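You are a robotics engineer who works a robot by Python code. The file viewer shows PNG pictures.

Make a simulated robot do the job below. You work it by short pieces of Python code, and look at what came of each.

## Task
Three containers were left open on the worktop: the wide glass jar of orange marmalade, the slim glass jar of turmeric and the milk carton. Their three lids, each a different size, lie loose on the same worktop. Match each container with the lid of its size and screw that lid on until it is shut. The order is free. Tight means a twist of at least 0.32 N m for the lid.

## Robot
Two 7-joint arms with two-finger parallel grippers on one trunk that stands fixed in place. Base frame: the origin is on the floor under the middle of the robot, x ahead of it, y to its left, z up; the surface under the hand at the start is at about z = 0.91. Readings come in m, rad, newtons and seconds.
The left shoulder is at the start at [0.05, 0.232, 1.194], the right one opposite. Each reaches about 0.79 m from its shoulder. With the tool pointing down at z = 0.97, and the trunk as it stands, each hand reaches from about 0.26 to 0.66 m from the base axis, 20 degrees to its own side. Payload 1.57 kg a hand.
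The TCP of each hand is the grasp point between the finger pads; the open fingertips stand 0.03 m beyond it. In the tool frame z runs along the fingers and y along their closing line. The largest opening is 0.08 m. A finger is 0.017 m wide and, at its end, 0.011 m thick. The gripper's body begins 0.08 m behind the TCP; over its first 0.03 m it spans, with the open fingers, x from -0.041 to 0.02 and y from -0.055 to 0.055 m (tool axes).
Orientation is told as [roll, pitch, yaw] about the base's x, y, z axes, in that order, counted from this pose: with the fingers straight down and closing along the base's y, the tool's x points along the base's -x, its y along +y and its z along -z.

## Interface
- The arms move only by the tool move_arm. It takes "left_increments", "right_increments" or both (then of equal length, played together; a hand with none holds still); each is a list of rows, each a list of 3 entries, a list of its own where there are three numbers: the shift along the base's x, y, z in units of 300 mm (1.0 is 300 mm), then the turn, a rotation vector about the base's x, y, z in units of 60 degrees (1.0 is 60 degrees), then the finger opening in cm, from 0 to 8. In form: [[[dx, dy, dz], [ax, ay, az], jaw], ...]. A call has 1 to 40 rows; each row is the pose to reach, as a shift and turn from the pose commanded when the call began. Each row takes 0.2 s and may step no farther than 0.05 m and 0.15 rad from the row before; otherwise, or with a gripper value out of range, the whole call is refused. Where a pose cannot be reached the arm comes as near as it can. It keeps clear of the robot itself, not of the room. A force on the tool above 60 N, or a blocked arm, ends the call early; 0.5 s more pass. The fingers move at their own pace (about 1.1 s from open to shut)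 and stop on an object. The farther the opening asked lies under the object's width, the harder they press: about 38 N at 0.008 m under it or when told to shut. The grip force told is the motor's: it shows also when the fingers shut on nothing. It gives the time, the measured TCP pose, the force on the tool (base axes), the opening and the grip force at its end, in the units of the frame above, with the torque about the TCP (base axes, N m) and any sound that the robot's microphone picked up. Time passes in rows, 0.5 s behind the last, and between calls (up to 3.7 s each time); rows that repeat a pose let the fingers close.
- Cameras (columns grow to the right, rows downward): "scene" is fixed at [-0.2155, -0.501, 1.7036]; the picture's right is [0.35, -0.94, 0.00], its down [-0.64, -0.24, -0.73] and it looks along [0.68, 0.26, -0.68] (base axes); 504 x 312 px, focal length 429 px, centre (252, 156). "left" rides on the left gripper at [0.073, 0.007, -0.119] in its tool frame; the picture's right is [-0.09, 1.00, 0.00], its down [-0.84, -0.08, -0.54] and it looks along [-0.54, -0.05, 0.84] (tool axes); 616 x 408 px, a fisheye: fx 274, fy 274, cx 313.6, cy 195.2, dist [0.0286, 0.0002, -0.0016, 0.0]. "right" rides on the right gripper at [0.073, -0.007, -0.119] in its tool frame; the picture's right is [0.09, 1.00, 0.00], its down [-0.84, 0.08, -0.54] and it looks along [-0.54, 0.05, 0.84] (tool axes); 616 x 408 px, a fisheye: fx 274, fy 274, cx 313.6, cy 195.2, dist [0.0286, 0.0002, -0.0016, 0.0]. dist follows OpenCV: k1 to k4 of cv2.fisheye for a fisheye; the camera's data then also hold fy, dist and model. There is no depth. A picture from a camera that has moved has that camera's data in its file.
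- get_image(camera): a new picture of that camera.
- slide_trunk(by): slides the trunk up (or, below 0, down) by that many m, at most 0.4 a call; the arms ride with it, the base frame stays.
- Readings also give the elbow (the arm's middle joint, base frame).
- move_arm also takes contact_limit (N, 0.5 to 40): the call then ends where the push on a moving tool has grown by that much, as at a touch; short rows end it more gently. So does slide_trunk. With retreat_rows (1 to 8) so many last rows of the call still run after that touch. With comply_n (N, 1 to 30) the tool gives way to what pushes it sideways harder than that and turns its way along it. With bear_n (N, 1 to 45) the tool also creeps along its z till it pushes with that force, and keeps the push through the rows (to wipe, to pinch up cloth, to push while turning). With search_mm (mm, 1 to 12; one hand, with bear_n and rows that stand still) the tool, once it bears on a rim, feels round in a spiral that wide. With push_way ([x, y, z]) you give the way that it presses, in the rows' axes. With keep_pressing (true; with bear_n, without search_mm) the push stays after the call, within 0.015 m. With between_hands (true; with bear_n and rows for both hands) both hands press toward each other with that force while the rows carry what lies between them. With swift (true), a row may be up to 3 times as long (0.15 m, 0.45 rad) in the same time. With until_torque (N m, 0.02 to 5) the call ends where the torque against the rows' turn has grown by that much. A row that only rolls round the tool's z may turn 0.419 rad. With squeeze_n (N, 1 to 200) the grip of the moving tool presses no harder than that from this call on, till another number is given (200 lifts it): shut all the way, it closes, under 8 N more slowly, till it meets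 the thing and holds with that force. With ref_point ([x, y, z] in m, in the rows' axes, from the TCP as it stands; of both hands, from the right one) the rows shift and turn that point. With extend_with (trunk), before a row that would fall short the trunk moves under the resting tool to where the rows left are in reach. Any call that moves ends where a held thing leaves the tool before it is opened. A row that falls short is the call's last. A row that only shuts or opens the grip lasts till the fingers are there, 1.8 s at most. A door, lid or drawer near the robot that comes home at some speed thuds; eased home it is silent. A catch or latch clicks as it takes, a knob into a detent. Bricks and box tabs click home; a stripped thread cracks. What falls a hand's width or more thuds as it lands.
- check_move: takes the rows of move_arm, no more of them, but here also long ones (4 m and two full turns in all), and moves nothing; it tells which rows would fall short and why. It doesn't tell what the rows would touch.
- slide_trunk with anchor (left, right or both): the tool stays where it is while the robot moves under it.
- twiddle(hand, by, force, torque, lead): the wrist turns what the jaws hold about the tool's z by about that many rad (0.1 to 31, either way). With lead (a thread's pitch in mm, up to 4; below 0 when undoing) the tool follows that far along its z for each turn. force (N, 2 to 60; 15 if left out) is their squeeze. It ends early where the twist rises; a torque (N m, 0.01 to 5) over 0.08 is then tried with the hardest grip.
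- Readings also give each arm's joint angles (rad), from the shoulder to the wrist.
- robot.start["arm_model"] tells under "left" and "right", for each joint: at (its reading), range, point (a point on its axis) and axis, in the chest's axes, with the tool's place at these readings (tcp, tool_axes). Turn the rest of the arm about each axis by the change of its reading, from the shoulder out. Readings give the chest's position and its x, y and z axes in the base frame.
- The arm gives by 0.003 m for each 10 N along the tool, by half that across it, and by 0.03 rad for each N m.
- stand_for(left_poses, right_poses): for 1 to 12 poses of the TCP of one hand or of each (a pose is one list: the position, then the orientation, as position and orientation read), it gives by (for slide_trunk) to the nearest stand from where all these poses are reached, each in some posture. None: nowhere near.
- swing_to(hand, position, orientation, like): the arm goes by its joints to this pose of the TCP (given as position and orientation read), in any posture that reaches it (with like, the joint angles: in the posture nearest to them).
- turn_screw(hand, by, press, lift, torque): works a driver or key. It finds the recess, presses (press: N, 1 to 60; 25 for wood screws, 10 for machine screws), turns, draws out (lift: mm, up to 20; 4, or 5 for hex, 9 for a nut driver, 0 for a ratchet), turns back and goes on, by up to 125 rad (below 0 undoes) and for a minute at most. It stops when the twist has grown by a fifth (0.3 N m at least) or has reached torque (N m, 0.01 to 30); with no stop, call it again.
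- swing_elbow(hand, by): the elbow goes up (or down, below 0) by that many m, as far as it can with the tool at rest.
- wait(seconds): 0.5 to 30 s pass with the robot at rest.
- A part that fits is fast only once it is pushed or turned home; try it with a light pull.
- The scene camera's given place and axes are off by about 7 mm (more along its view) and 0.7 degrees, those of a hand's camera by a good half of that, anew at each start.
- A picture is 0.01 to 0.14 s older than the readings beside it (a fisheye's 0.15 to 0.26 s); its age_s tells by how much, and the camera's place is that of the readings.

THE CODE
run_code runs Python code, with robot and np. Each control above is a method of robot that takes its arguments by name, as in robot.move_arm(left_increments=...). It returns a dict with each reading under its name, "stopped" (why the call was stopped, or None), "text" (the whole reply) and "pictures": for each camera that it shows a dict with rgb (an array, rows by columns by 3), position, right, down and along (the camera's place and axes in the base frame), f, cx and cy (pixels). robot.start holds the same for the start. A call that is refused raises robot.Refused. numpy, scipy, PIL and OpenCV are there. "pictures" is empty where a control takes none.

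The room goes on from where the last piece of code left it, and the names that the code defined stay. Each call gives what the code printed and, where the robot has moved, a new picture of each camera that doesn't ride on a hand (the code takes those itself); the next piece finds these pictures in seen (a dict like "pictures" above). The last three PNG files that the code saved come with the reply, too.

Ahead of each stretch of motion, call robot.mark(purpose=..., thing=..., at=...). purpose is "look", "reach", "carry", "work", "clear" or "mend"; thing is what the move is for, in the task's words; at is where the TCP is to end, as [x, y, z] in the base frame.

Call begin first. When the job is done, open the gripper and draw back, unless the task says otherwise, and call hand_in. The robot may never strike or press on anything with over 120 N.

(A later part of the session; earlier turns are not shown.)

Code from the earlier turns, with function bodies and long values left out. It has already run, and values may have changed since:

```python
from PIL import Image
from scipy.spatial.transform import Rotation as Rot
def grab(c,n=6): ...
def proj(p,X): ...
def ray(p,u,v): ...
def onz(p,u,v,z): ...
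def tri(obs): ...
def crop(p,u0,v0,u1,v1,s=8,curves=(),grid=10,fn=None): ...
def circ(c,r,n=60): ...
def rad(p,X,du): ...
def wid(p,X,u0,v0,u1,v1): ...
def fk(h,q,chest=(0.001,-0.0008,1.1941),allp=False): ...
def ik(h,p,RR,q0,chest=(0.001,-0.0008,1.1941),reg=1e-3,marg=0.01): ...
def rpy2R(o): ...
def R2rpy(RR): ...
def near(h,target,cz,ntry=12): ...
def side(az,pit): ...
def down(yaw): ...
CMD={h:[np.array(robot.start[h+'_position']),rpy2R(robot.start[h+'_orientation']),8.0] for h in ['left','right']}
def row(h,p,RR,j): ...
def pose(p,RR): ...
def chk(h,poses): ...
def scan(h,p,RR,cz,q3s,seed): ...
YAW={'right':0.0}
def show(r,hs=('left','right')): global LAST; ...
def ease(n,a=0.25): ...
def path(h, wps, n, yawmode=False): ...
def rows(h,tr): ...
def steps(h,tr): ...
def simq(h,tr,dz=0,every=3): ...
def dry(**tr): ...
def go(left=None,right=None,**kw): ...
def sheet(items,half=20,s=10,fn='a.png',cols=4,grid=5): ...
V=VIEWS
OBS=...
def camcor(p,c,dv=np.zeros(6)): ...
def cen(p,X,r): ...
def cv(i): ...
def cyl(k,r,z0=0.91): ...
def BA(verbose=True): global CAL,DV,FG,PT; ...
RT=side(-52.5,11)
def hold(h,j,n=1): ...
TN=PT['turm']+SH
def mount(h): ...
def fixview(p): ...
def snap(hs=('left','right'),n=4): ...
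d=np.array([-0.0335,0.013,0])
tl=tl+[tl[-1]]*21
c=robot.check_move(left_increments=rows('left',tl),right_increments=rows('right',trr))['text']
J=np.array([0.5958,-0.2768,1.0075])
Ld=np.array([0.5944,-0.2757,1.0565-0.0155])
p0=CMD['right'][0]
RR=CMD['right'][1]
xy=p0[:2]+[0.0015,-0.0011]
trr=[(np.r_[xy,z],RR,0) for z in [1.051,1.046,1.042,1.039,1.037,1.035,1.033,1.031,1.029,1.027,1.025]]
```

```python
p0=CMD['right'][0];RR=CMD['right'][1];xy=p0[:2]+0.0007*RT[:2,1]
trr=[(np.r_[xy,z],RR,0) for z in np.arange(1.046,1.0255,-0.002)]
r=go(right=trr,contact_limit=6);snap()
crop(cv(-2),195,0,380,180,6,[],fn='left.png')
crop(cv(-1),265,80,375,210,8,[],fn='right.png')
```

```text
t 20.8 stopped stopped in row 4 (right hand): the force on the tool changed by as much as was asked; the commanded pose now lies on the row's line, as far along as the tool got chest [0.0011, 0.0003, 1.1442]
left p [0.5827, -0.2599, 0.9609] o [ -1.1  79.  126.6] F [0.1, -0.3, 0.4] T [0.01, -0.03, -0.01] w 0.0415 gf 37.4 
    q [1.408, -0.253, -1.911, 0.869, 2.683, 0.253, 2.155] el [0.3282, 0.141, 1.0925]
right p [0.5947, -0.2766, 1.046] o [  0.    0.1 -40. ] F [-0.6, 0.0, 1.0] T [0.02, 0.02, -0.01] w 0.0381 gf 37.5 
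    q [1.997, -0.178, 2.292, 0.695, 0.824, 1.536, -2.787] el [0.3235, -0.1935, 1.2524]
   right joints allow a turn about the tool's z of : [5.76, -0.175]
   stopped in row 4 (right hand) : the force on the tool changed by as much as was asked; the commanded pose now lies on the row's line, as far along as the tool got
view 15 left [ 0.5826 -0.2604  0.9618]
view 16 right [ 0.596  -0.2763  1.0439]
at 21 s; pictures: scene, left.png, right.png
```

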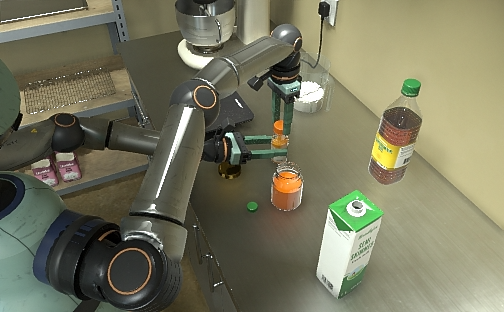

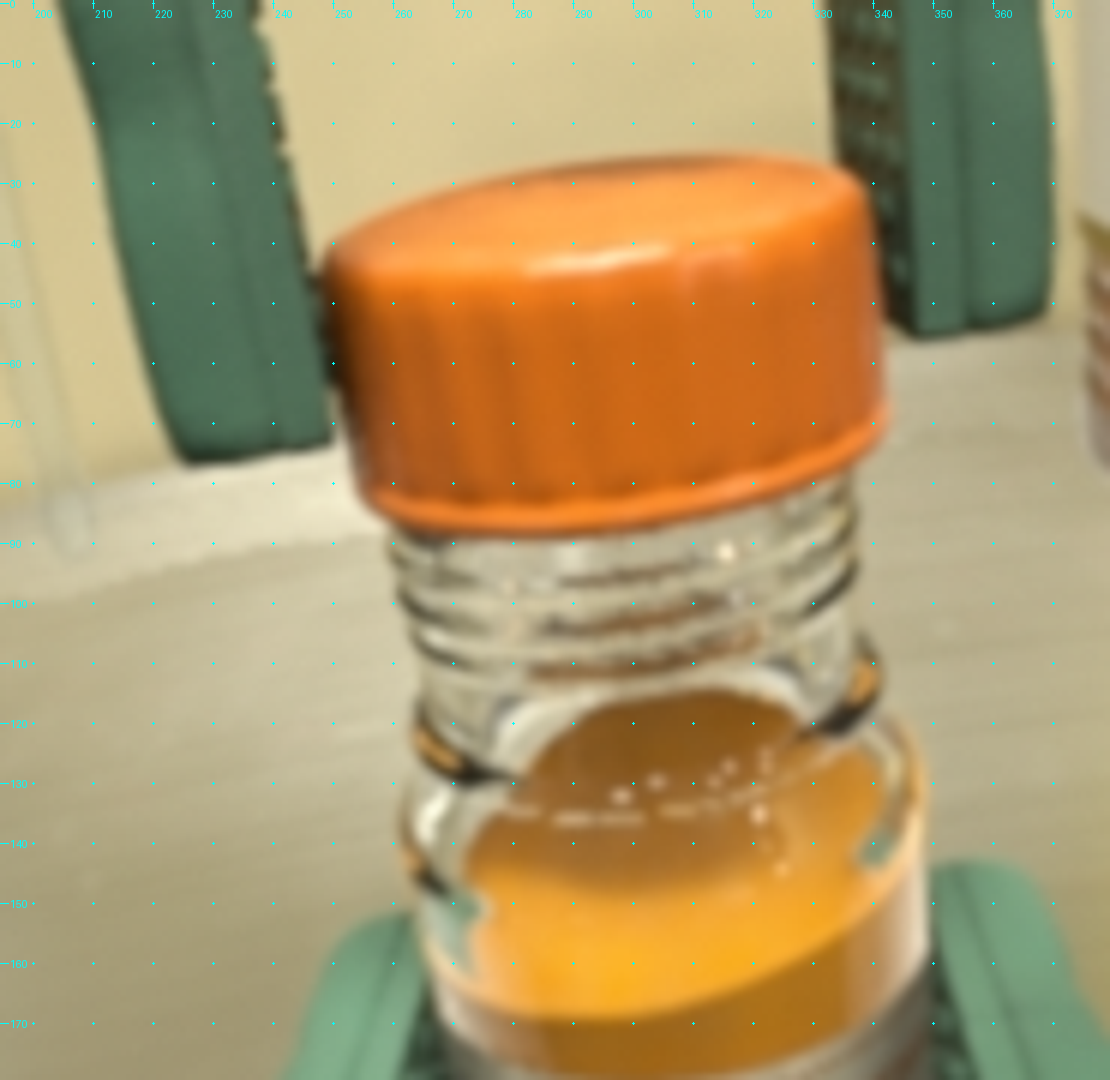

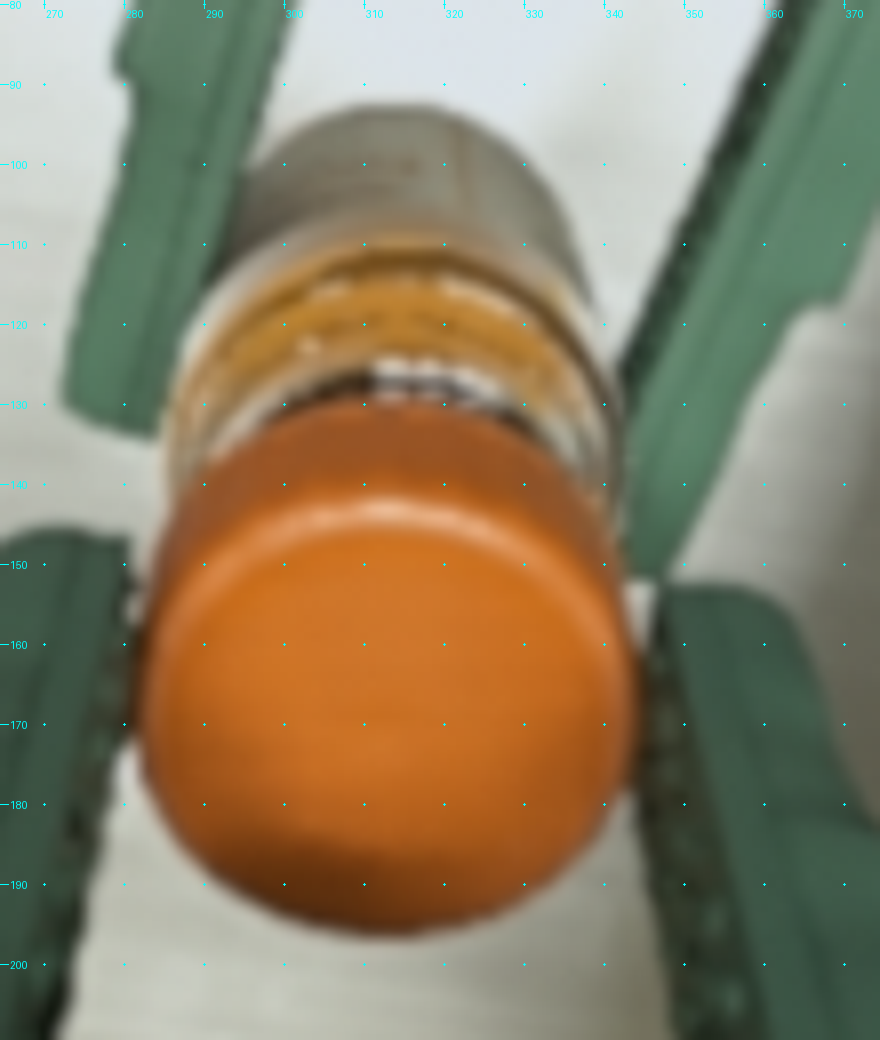

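```python
robot.mark(purpose='work',thing='orange lid onto the slim glass jar of turmeric',at=[0.596,-0.277,1.032])
r=go(right=hold('right',0,3),bear_n=6,search_mm=4);snap()
crop(cv(-2),195,0,380,180,6,[],fn='left.png')
crop(cv(-1),265,80,375,210,8,[],fn='right.png')
```

```text
t 26.8 stopped stopped in row 3 (right hand): it sank and bears again, or is held from two sides; the commanded pose is now the measured one chest [0.0011, 0.0003, 1.1441]
left p [0.5827, -0.2598, 0.961] o [ -0.6  78.8 126.9] F [-0.6, 0.6, -0.9] T [0.01, -0.01, 0.04] w 0.0418 gf 37.4 
    q [1.41, -0.251, -1.911, 0.873, 2.686, 0.255, 2.155] el [0.3282, 0.141, 1.0925]
right p [0.5943, -0.2749, 1.0342] o [ -0.2  -0.4 -40.1] F [0.9, -1.7, 1.4] T [0.01, -0.02, -0.02] w 0.0381 gf 37.5 
    q [1.991, -0.206, 2.288, 0.742, 0.833, 1.497, -2.8] el [0.3218, -0.1884, 1.2521]
   left_mean force : [0.34, 0.2, -1.23]
   right_mean force : [0.04, -0.42, 4.67]
   right joints allow a turn about the tool's z of : [5.76, -0.175]
   the right tool went since the first touch : [-0.0008, 0.0025, -0.0113]
   stopped in row 3 (right hand) : it sank and bears again, or is held from two sides; the commanded pose is now the measured one
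view 17 left [ 0.5825 -0.2603  0.962 ]
view 18 right [ 0.5961 -0.2737  1.0341]
at 27 s; pictures: scene, left.png, right.png
```

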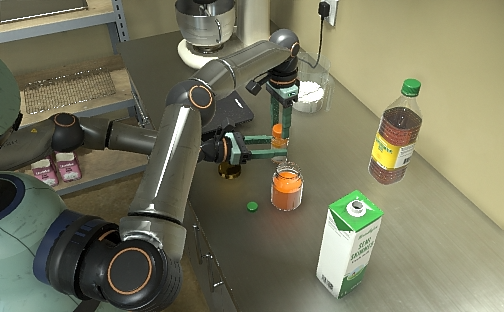

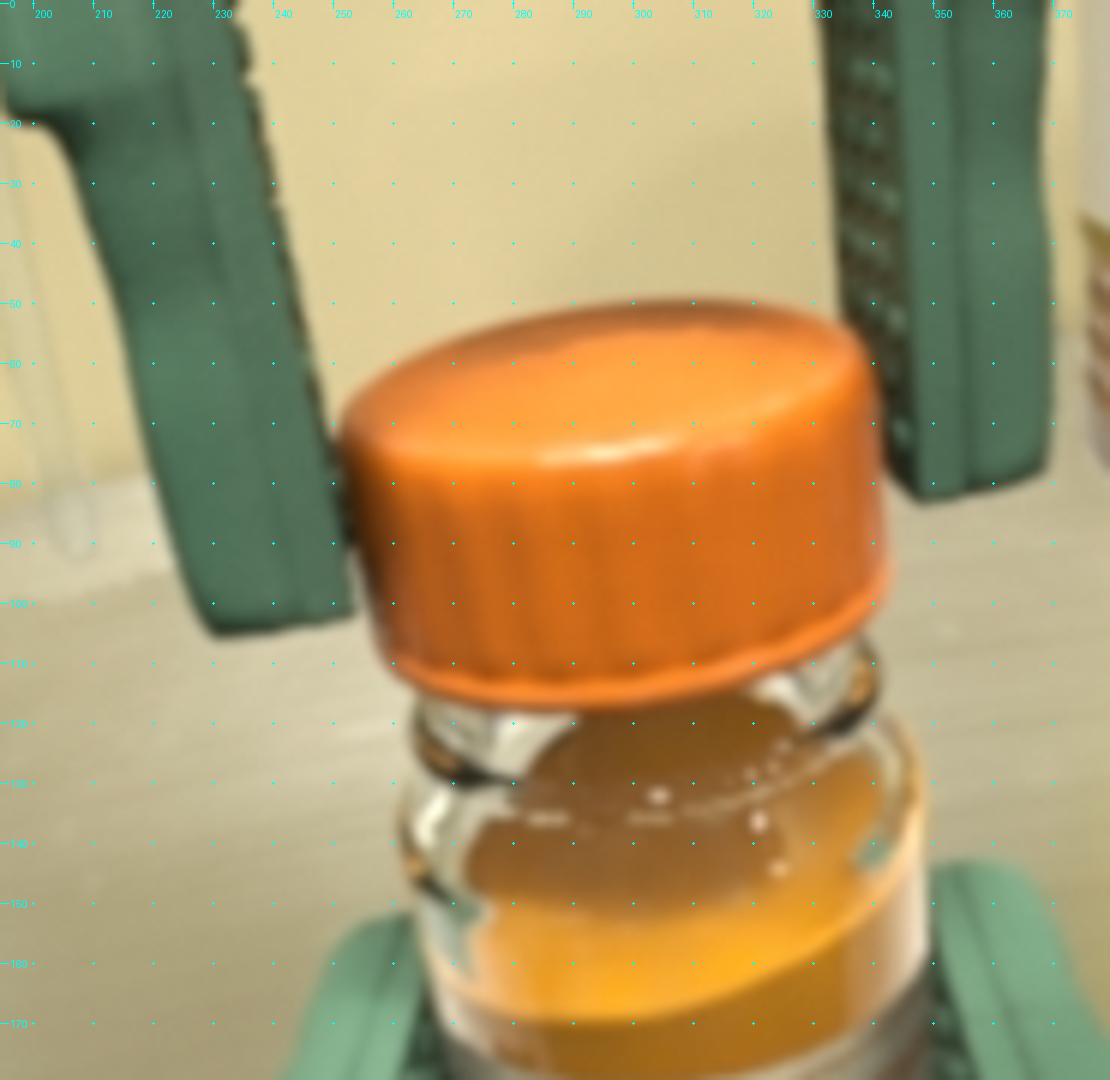

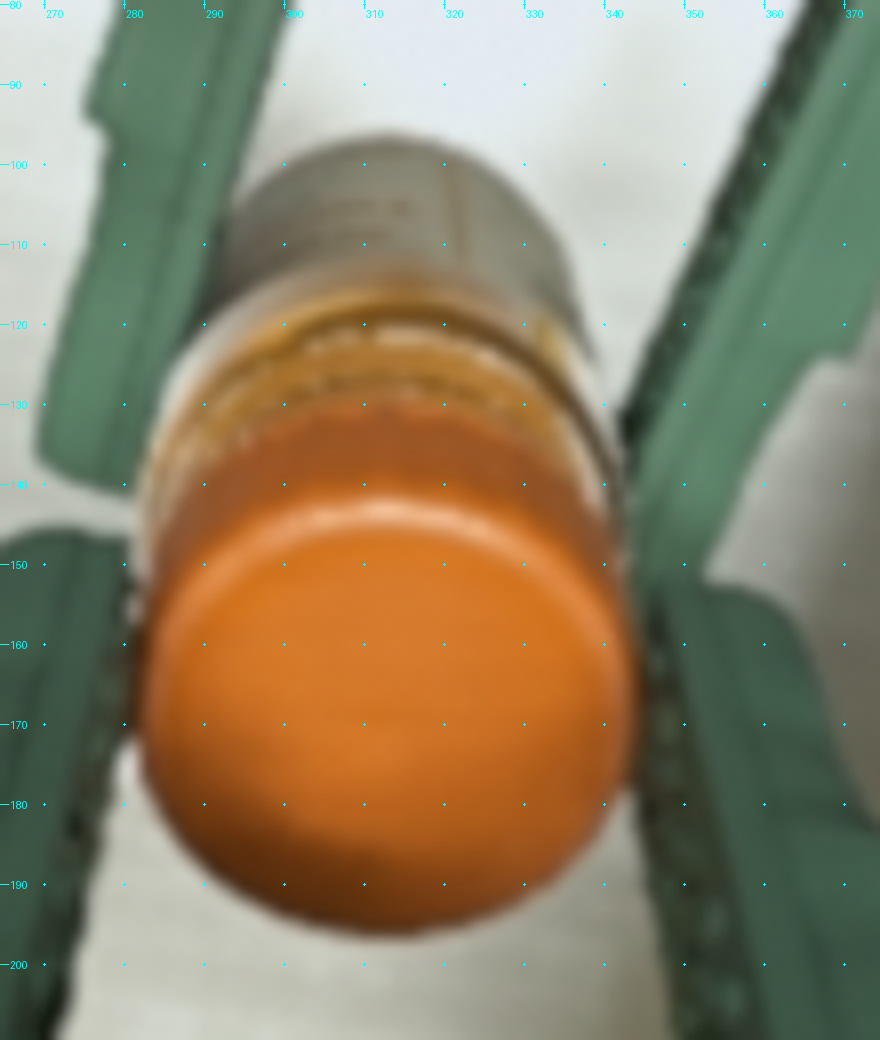

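```python
def turn(h,ang,step,j=0,dz=0.0,dxy=(0,0)):
    n=int(np.ceil(abs(ang)/step));p0,RR=CMD[h][0].copy(),CMD[h][1]
    return [(p0+np.r_[dxy,dz]*(i+1)/n,Rot.from_rotvec([0,0,-ang*(i+1)/n]).as_matrix()@RR,j) for i in range(n)]
robot.mark(purpose='work',thing='orange lid on the slim glass jar of turmeric',at=[0.595,-0.275,1.03])
r=go(right=turn('right',5.6,0.28),bear_n=4,until_torque=0.2);snap()
crop(cv(-2),195,0,380,200,6,[],fn='left.png')
```

```text
t 30.9 stopped stopped in row 18 (right hand): the torque grew by the amount asked; the commanded pose is now the measured one chest [0.001, 0.0003, 1.1442]
left p [0.5831, -0.2598, 0.9615] o [ -2.7  78.8 125. ] F [-0.9, 0.6, -1.4] T [0.01, -0.04, 0.28] w 0.0418 gf 37.4 
    q [1.415, -0.251, -1.92, 0.876, 2.693, 0.262, 2.152] el [0.325, 0.1408, 1.0945]
right p [0.5938, -0.2752, 1.0316] o [-0.4 -0.1 59. ] F [0.7, 0.0, 0.2] T [0.04, -0.04, -0.27] w 0.0381 gf 37.9 
    q [1.838, -0.283, 1.822, 0.754, 1.269, 1.634, 1.662] el [0.3299, -0.1701, 1.2153]
   right joints allow a turn about the tool's z of : [1.222, -4.712]
   stopped in row 18 (right hand) : the torque grew by the amount asked; the commanded pose is now the measured one
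view 19 left [ 0.5824 -0.2584  0.9625]
view 20 right [ 0.5947 -0.2752  1.0303]
at 31 s; pictures: scene, right.png, left.png
```

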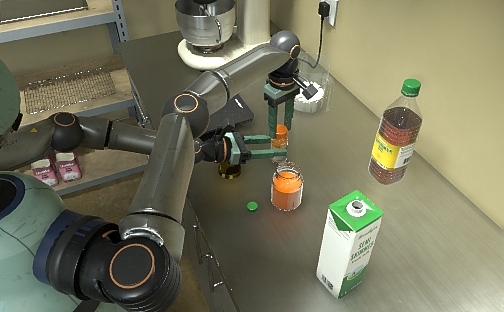

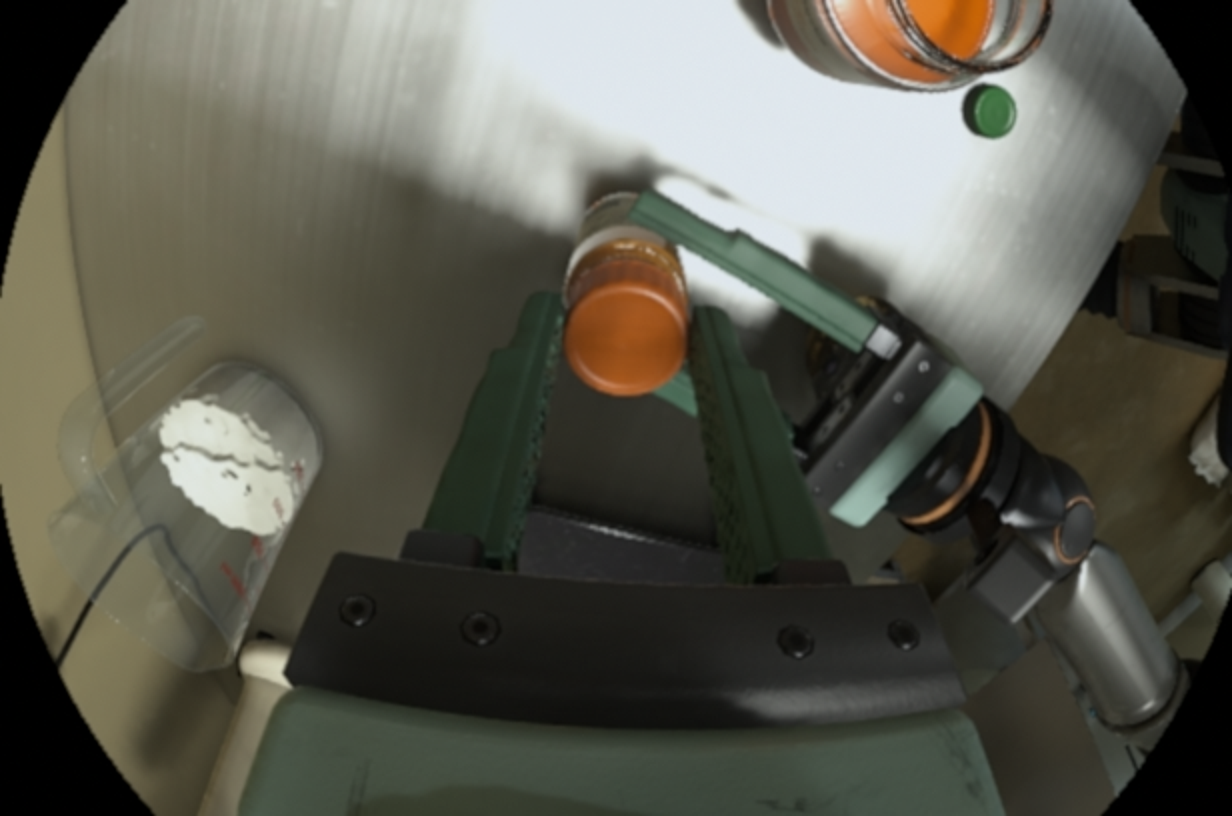

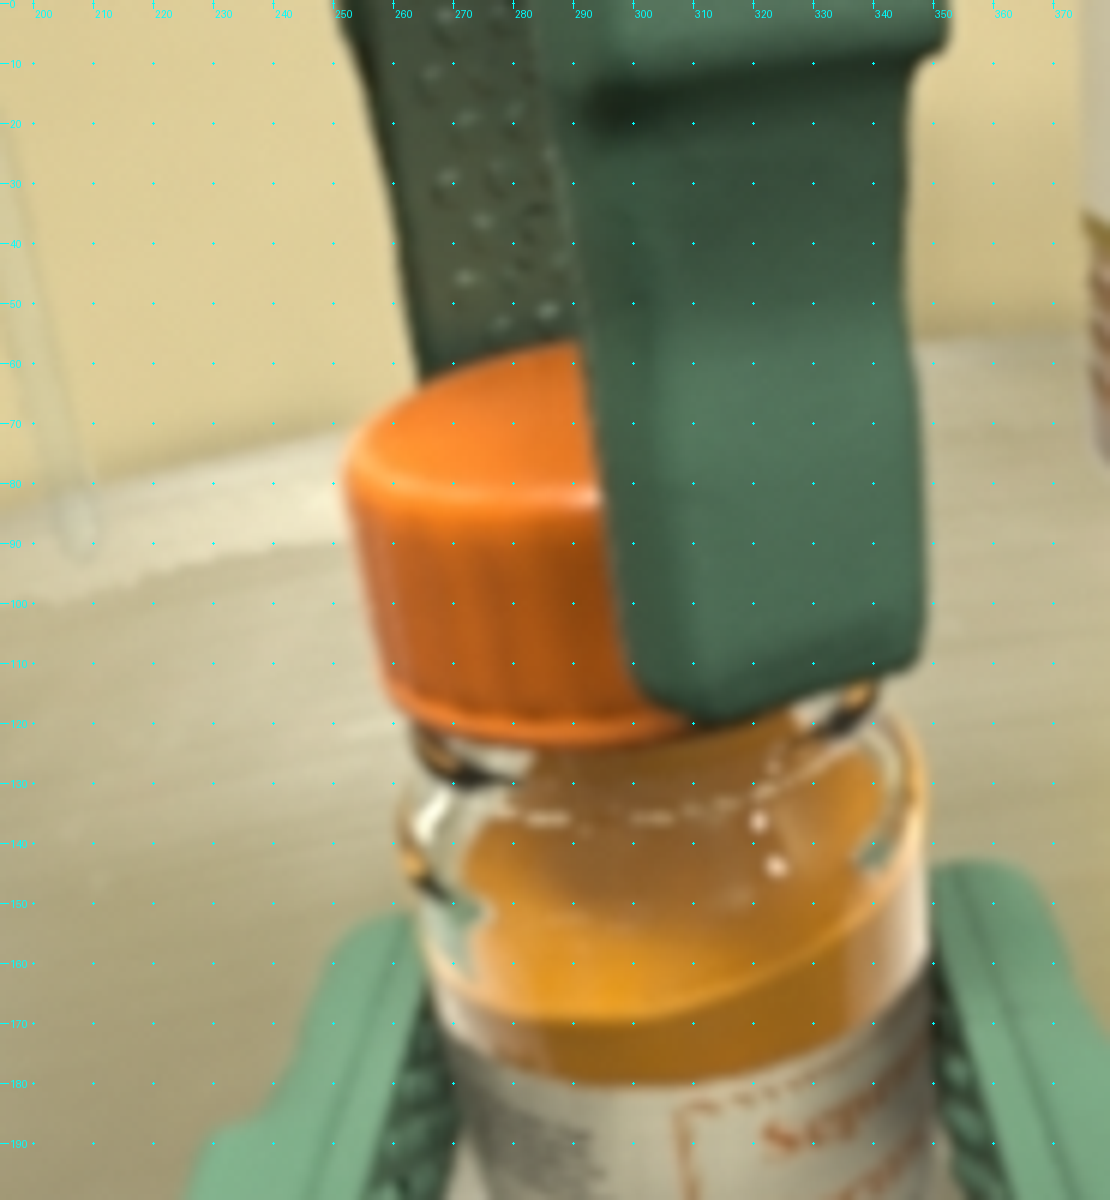

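```python
r=go(right=turn('right',0.36,0.03,dz=-0.0002),until_torque=0.17);snap(('left',))
crop(cv(-1),195,0,380,260,5,[],fn='left.png')
```

```text
t 31.8 stopped stopped in row 3 (right hand): the torque grew by the amount asked; the commanded pose is now the measured one chest [0.001, 0.0003, 1.1443]
left p [0.583, -0.2596, 0.9615] o [ -2.7  78.8 124.6] F [-1.0, 0.5, 0.7] T [-0.04, -0.02, 0.2] w 0.0418 gf 37.2 
    q [1.407, -0.244, -1.904, 0.873, 2.669, 0.243, 2.155] el [0.3258, 0.1392, 1.0923]
right p [0.5937, -0.2751, 1.0316] o [-0.3  0.  57.2] F [0.7, -0.3, 0.8] T [0.02, -0.02, -0.24] w 0.0381 gf 37.9 
    q [1.838, -0.283, 1.819, 0.754, 1.272, 1.637, 1.691] el [0.3299, -0.1701, 1.2153]
   right joints allow a turn about the tool's z of : [1.222, -4.712]
   stopped in row 3 (right hand) : the torque grew by the amount asked; the commanded pose is now the measured one
view 21 left [ 0.5835 -0.2584  0.962 ]
at 32 s; pictures: scene, left.png
```

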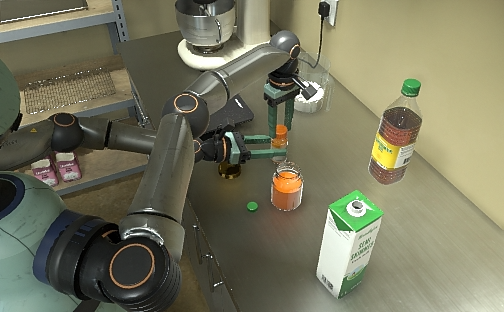

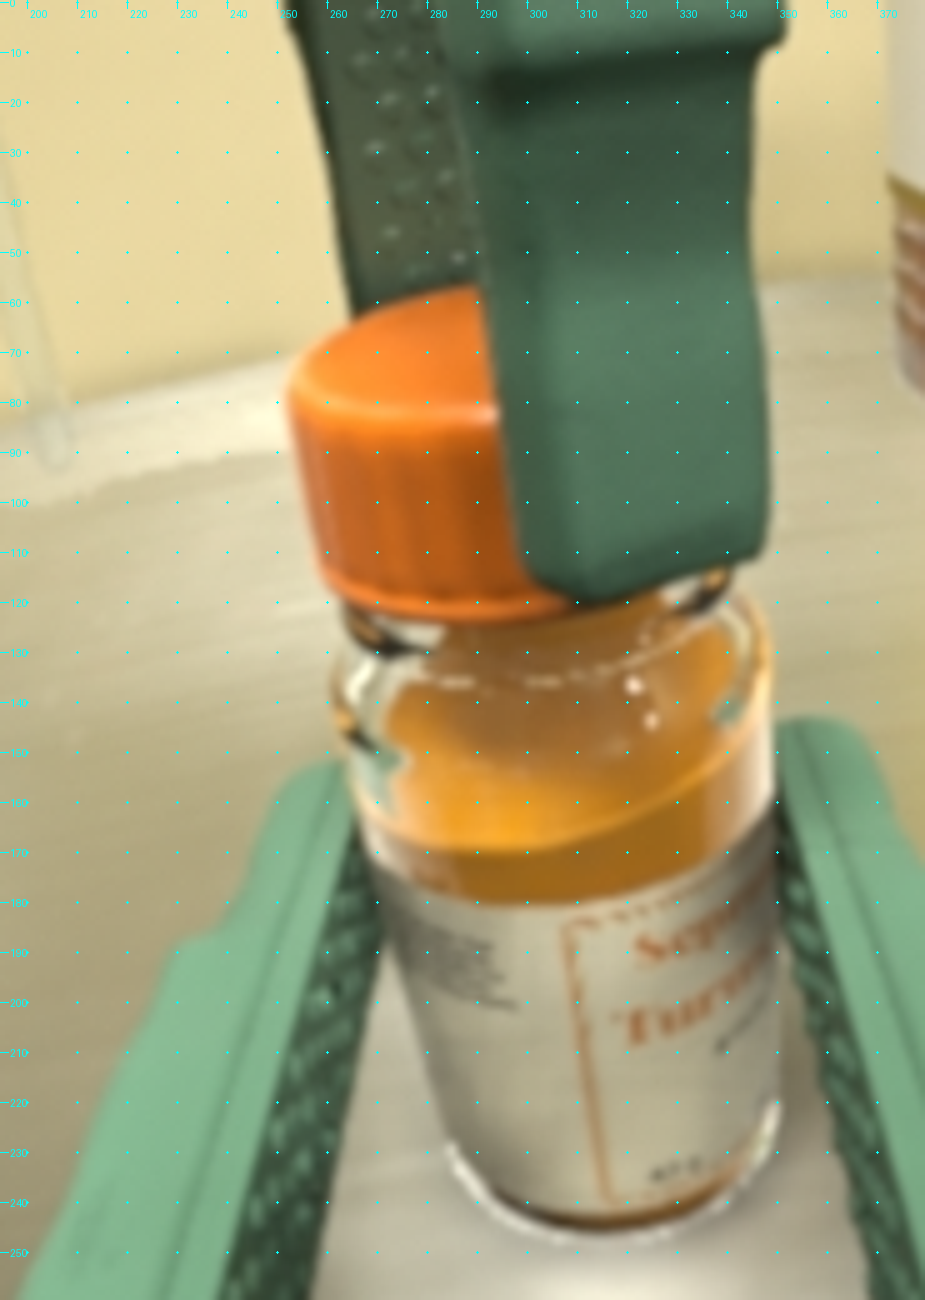

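```python
r=go(right=turn('right',0.03,0.015));print(r['text'][-400:]);snap(('left',))
crop(cv(-1),195,0,380,260,5,[],fn='left.png')
```

```text
t 32.9 stopped None chest [0.0011, 0.0003, 1.1442]
left p [0.5829, -0.2594, 0.9615] o [ -1.9  78.8 124.8] F [0.7, -0.4, -0.5] T [0.02, 0.03, -0.25] w 0.0418 gf 37.0 
    q [1.403, -0.241, -1.894, 0.873, 2.656, 0.23, 2.157] el [0.3259, 0.1454, 1.0912]
right p [0.5936, -0.2749, 1.0316] o [-0.2  0.1 56.7] F [-0.2, -0.4, -0.7] T [0.01, 0.0, 0.25] w 0.0381 gf 37.6 
    q [1.836, -0.283, 1.817, 0.75, 1.272, 1.639, 1.705] el [0.3281, -0.1695, 1.2179]
   right joints allow a turn about the tool's z of : [1.222, -4.887]
torque: [0.01, 0.0, 0.25]
right_grip_width: 0.0381
right_gripper_force: 37.6
right_joint angles: [1.836, -0.283, 1.817, 0.75, 1.272, 1.639, 1.705]
right_elbow: [0.3281, -0.1695, 1.2179]
right joints allow a turn about the tool's z of: [1.222, -4.887]
trunk travel left (down, up): [-0.313, 0.13]
chest position: [0.0011, 0.0003, 1.1442]
chest axes: [[1.0, 0.0, 0.0], [0.0, 1.0, 0.0], [0.0, 0.0, 1.0]]
view 22 left [ 0.583  -0.2571  0.9637]
at 33 s; pictures: scene, left.png
```

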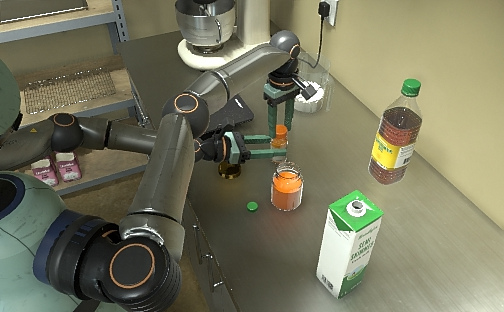

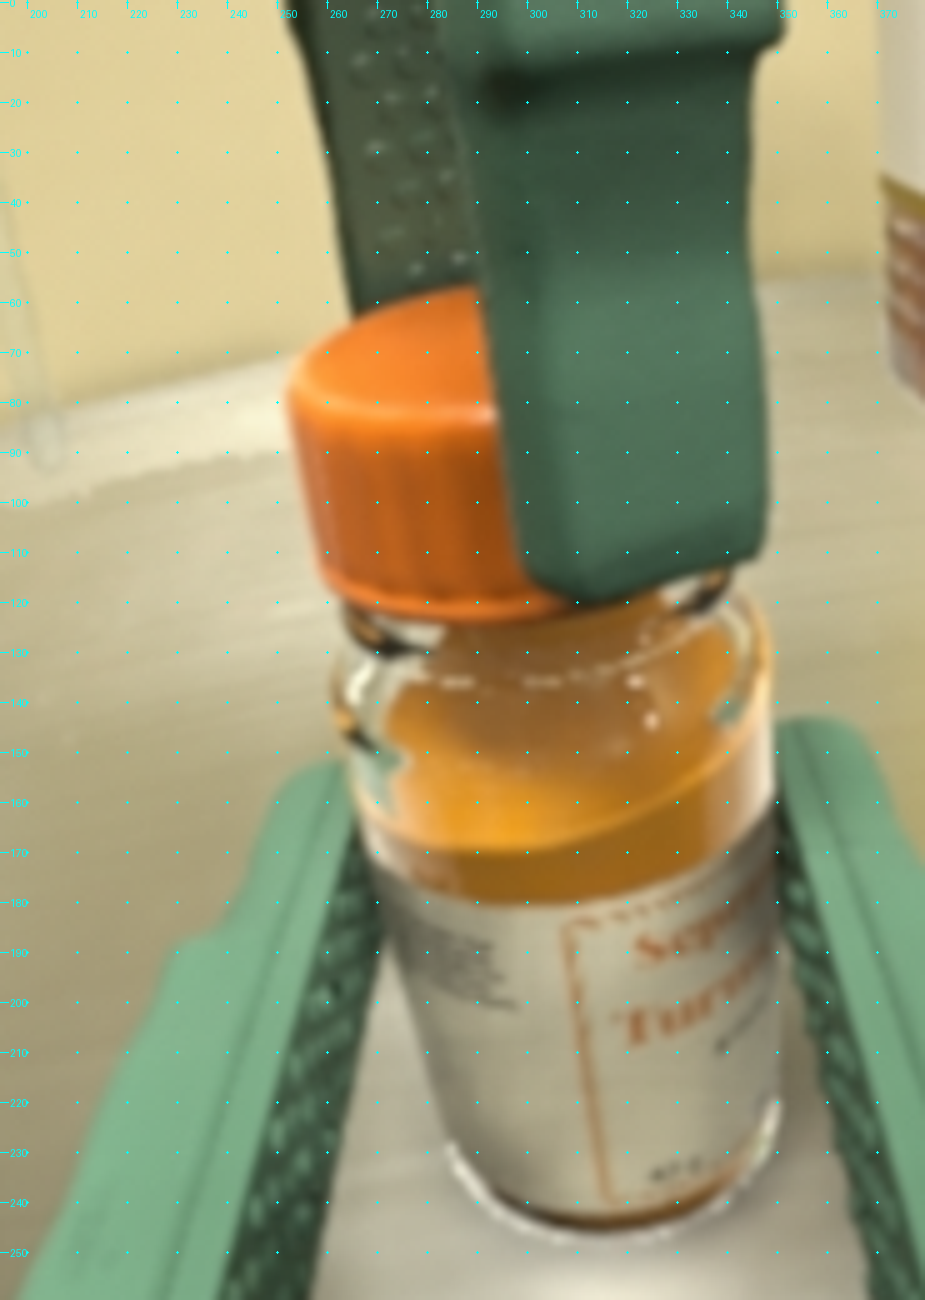

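```python
r=go(right=turn('right',0.018,0.018))
```

```text
t 33.2 stopped None chest [0.0012, 0.0003, 1.1442]
left p [0.5827, -0.2595, 0.9615] o [ -1.7  78.8 124.9] F [1.1, 1.6, -0.4] T [0.02, 0.05, -0.29] w 0.0418 gf 37.4 
    q [1.403, -0.239, -1.892, 0.873, 2.655, 0.227, 2.157] el [0.3259, 0.1454, 1.0912]
right p [0.5934, -0.2751, 1.0315] o [-0.2  0.1 55.7] F [-0.4, -0.5, -0.4] T [-0.01, 0.03, 0.33] w 0.0381 gf 37.9 
    q [1.836, -0.281, 1.817, 0.75, 1.272, 1.641, 1.719] el [0.3281, -0.1695, 1.2179]
   right joints allow a turn about the tool's z of : [1.222, -4.887]
at 33 s; pictures: scene
```

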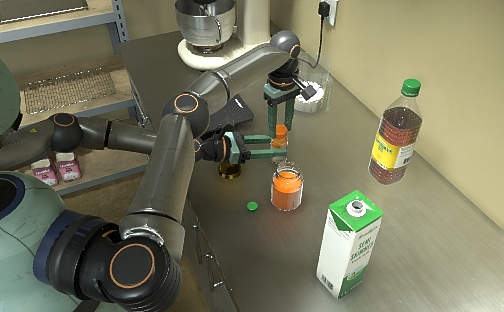

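```python
r=go(right=turn('right',0.05,0.025));snap(('left',))
crop(cv(-1),195,0,380,260,5,[],fn='left.png')
```

```text
t 33.9 stopped None chest [0.0011, 0.0003, 1.1442]
left p [0.5828, -0.2584, 0.9623] o [ -2.6  78.7 123.7] F [0.9, -0.2, -1.8] T [0.08, 0.0, -0.32] w 0.0418 gf 37.8 
    q [1.403, -0.239, -1.892, 0.873, 2.649, 0.225, 2.157] el [0.3259, 0.1454, 1.0912]
right p [0.5941, -0.2762, 1.032] o [-0.3 -0.1 52.5] F [-1.3, -0.7, 0.7] T [-0.04, 0.09, 0.37] w 0.0381 gf 37.6 
    q [1.836, -0.286, 1.813, 0.764, 1.279, 1.639, 1.768] el [0.3268, -0.1685, 1.2167]
   right joints allow a turn about the tool's z of : [1.222, -4.887]
view 23 left [ 0.5827 -0.2573  0.9638]
at 34 s; pictures: scene, left.png
```

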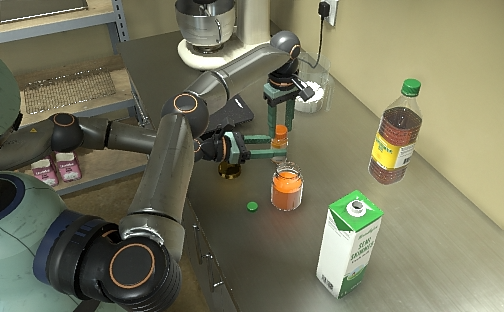

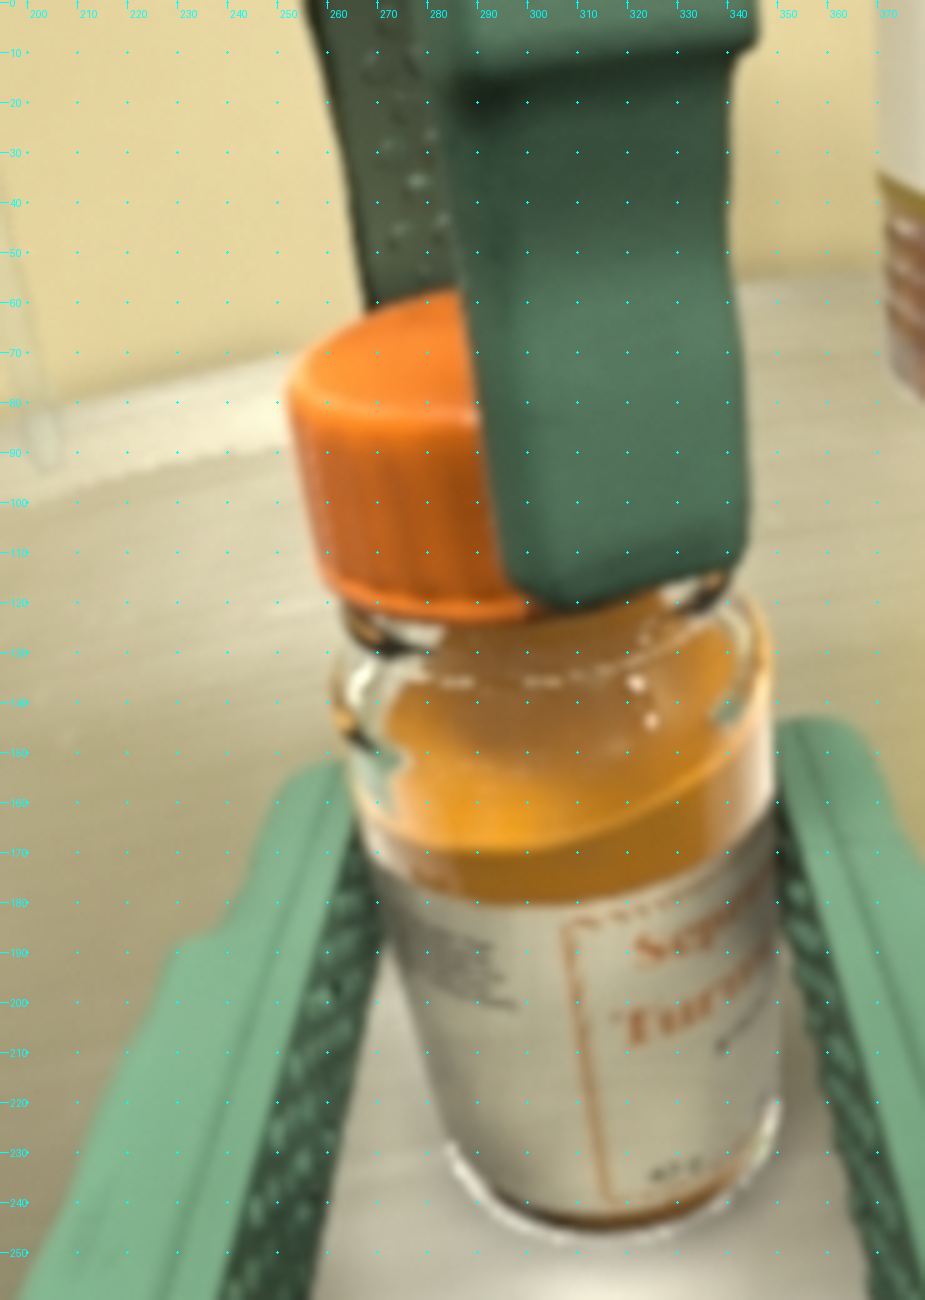

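```python
r=go(right=turn('right',0.17,0.06,dz=-0.0001));snap()
crop(cv(-2),195,0,380,260,5,[],fn='left.png')
```

```text
t 34.7 stopped None chest [0.0013, 0.0002, 1.1442]
left p [0.5829, -0.2583, 0.9623] o [ -1.1  78.6 125. ] F [1.9, 0.3, -2.6] T [-0.05, 0.13, -0.6] w 0.0411 gf 36.1 
    q [1.4, -0.237, -1.883, 0.871, 2.642, 0.213, 2.161] el [0.327, 0.146, 1.0912]
right p [0.5942, -0.2765, 1.033] o [-0.1  0.  43.4] F [-1.8, -0.9, 0.9] T [0.04, -0.03, 0.58] w 0.0381 gf 37.5 
    q [1.831, -0.279, 1.801, 0.745, 1.286, 1.648, 1.936] el [0.33, -0.168, 1.2166]
   right joints allow a turn about the tool's z of : [1.047, -5.061]
view 24 left [ 0.5836 -0.2584  0.9619]
view 25 right [ 0.5931 -0.275   1.032 ]
at 35 s; pictures: scene, right.png, left.png
```

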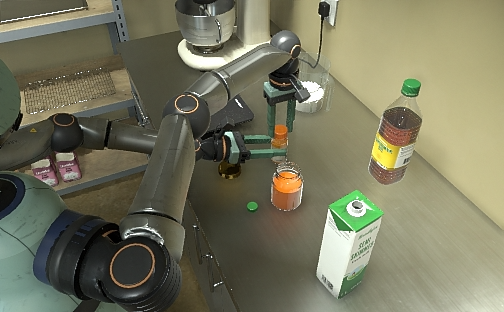

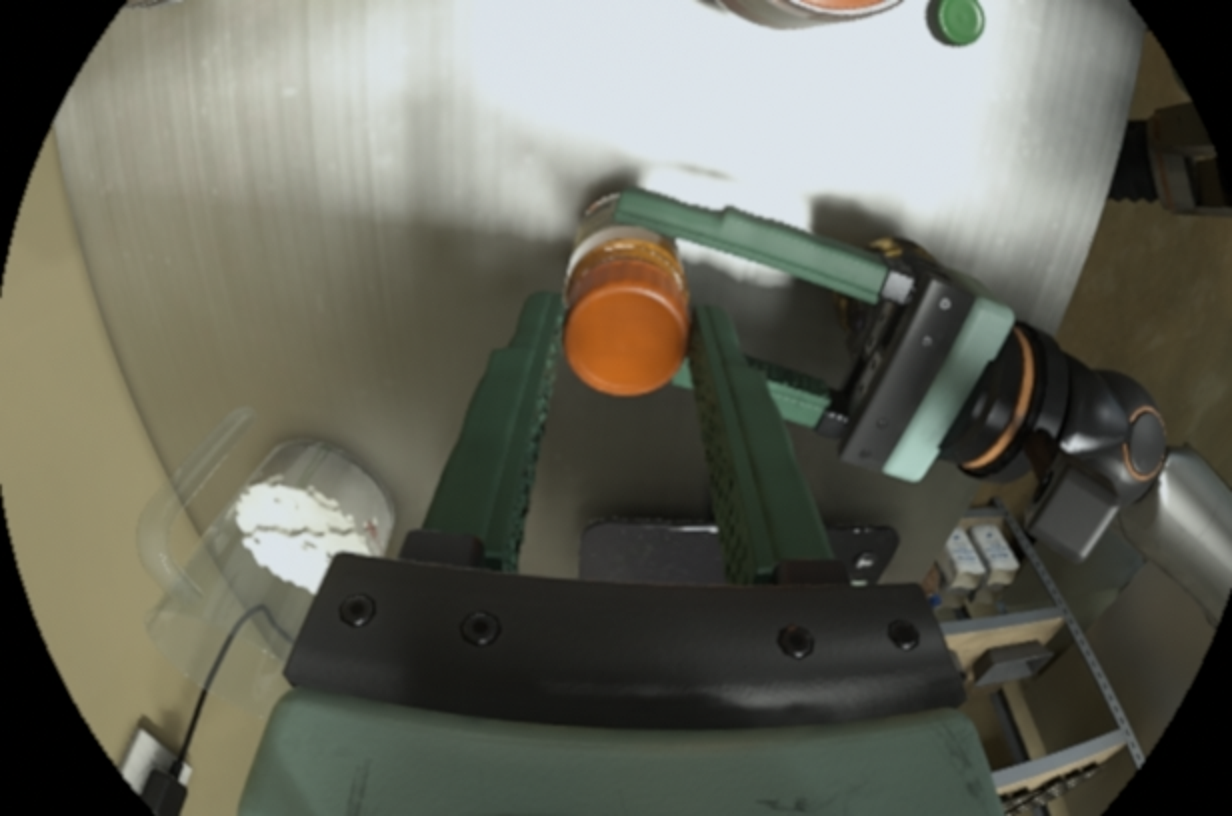

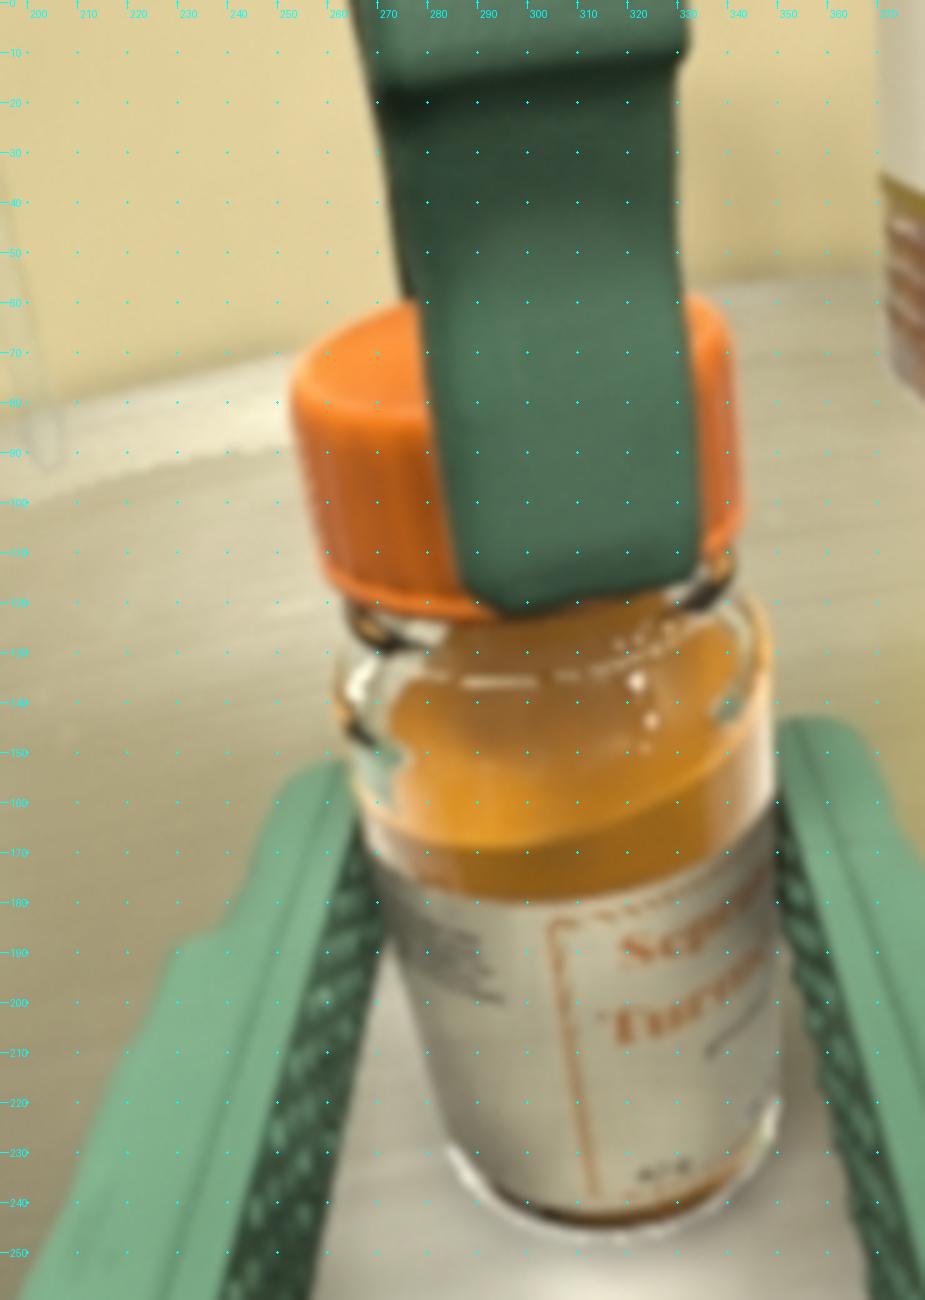

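```python
YAW['right']=float(np.degrees(R2rpy(CMD['right'][1])[2]));print(YAW)
pl,Rl=CMD['left'][0].copy(),CMD['left'][1];pr,Rr=CMD['right'][0].copy(),CMD['right'][1]
dn=np.array([0,0,-0.001]);back=-RT[:,2]
tl=[(pl,Rl,0),(pl+dn,Rl,0),(pl+dn,Rl,0),(pl+dn,Rl,6.5),(pl+dn,Rl,7),(pl+dn,Rl,7),(pl+dn+0.005*back,Rl,7.5),(pl+0.018*back,Rl,8),(pl+0.036*back,Rl,8),(pl+0.052*back,Rl,8),(pl+0.06*back,Rl,8)]
trr=[(pr,Rr,5.5),(pr,Rr,6),(pr,Rr,6.5)]+[(pr+[0,0,z],Rr,7.5) for z in [0.002,0.007,0.014,0.022,0.029,0.034,0.037,0.038]]
dry(left=tl,right=trr)
robot.mark(purpose='clear',thing='slim glass jar of turmeric',at=[float(v) for v in trr[-1][0]])
go(left=tl,right=trr);snap()
```

```text
{'right': 41.88321482406318}
left steps (np.float64(0.018000000000000023), 0.0)
right steps (np.float64(0.008000000000000007), 0.0)
every row is in reach
t 37.8 stopped None chest [0.0011, 0.0003, 1.1442]
left p [0.5471, -0.2117, 0.9737] o [ -2.1  78.7 124.9] F [0.8, -0.2, -0.2] T [-0.02, -0.01, 0.0] w 0.0801 gf 0.0 
    q [1.529, -0.033, -1.976, 1.312, 2.805, 0.449, 2.091] el [0.3433, 0.2044, 1.1225]
right p [0.5938, -0.2755, 1.0703] o [-0.1 -0.1 42.4] F [0.2, -0.2, -0.2] T [-0.01, 0.01, 0.04] w 0.075 gf 0.2 
    q [1.881, -0.232, 1.784, 0.642, 1.278, 1.73, 2.0] el [0.3327, -0.181, 1.2311]
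   left joints allow a turn about the tool's z of : [5.934, -1.047]
   right joints allow a turn about the tool's z of : [0.873, -5.061]
view 26 left [ 0.5467 -0.2118  0.9735]
view 27 right [ 0.5942 -0.2741  1.069 ]
at 38 s; pictures: scene, left.png, right.png
```

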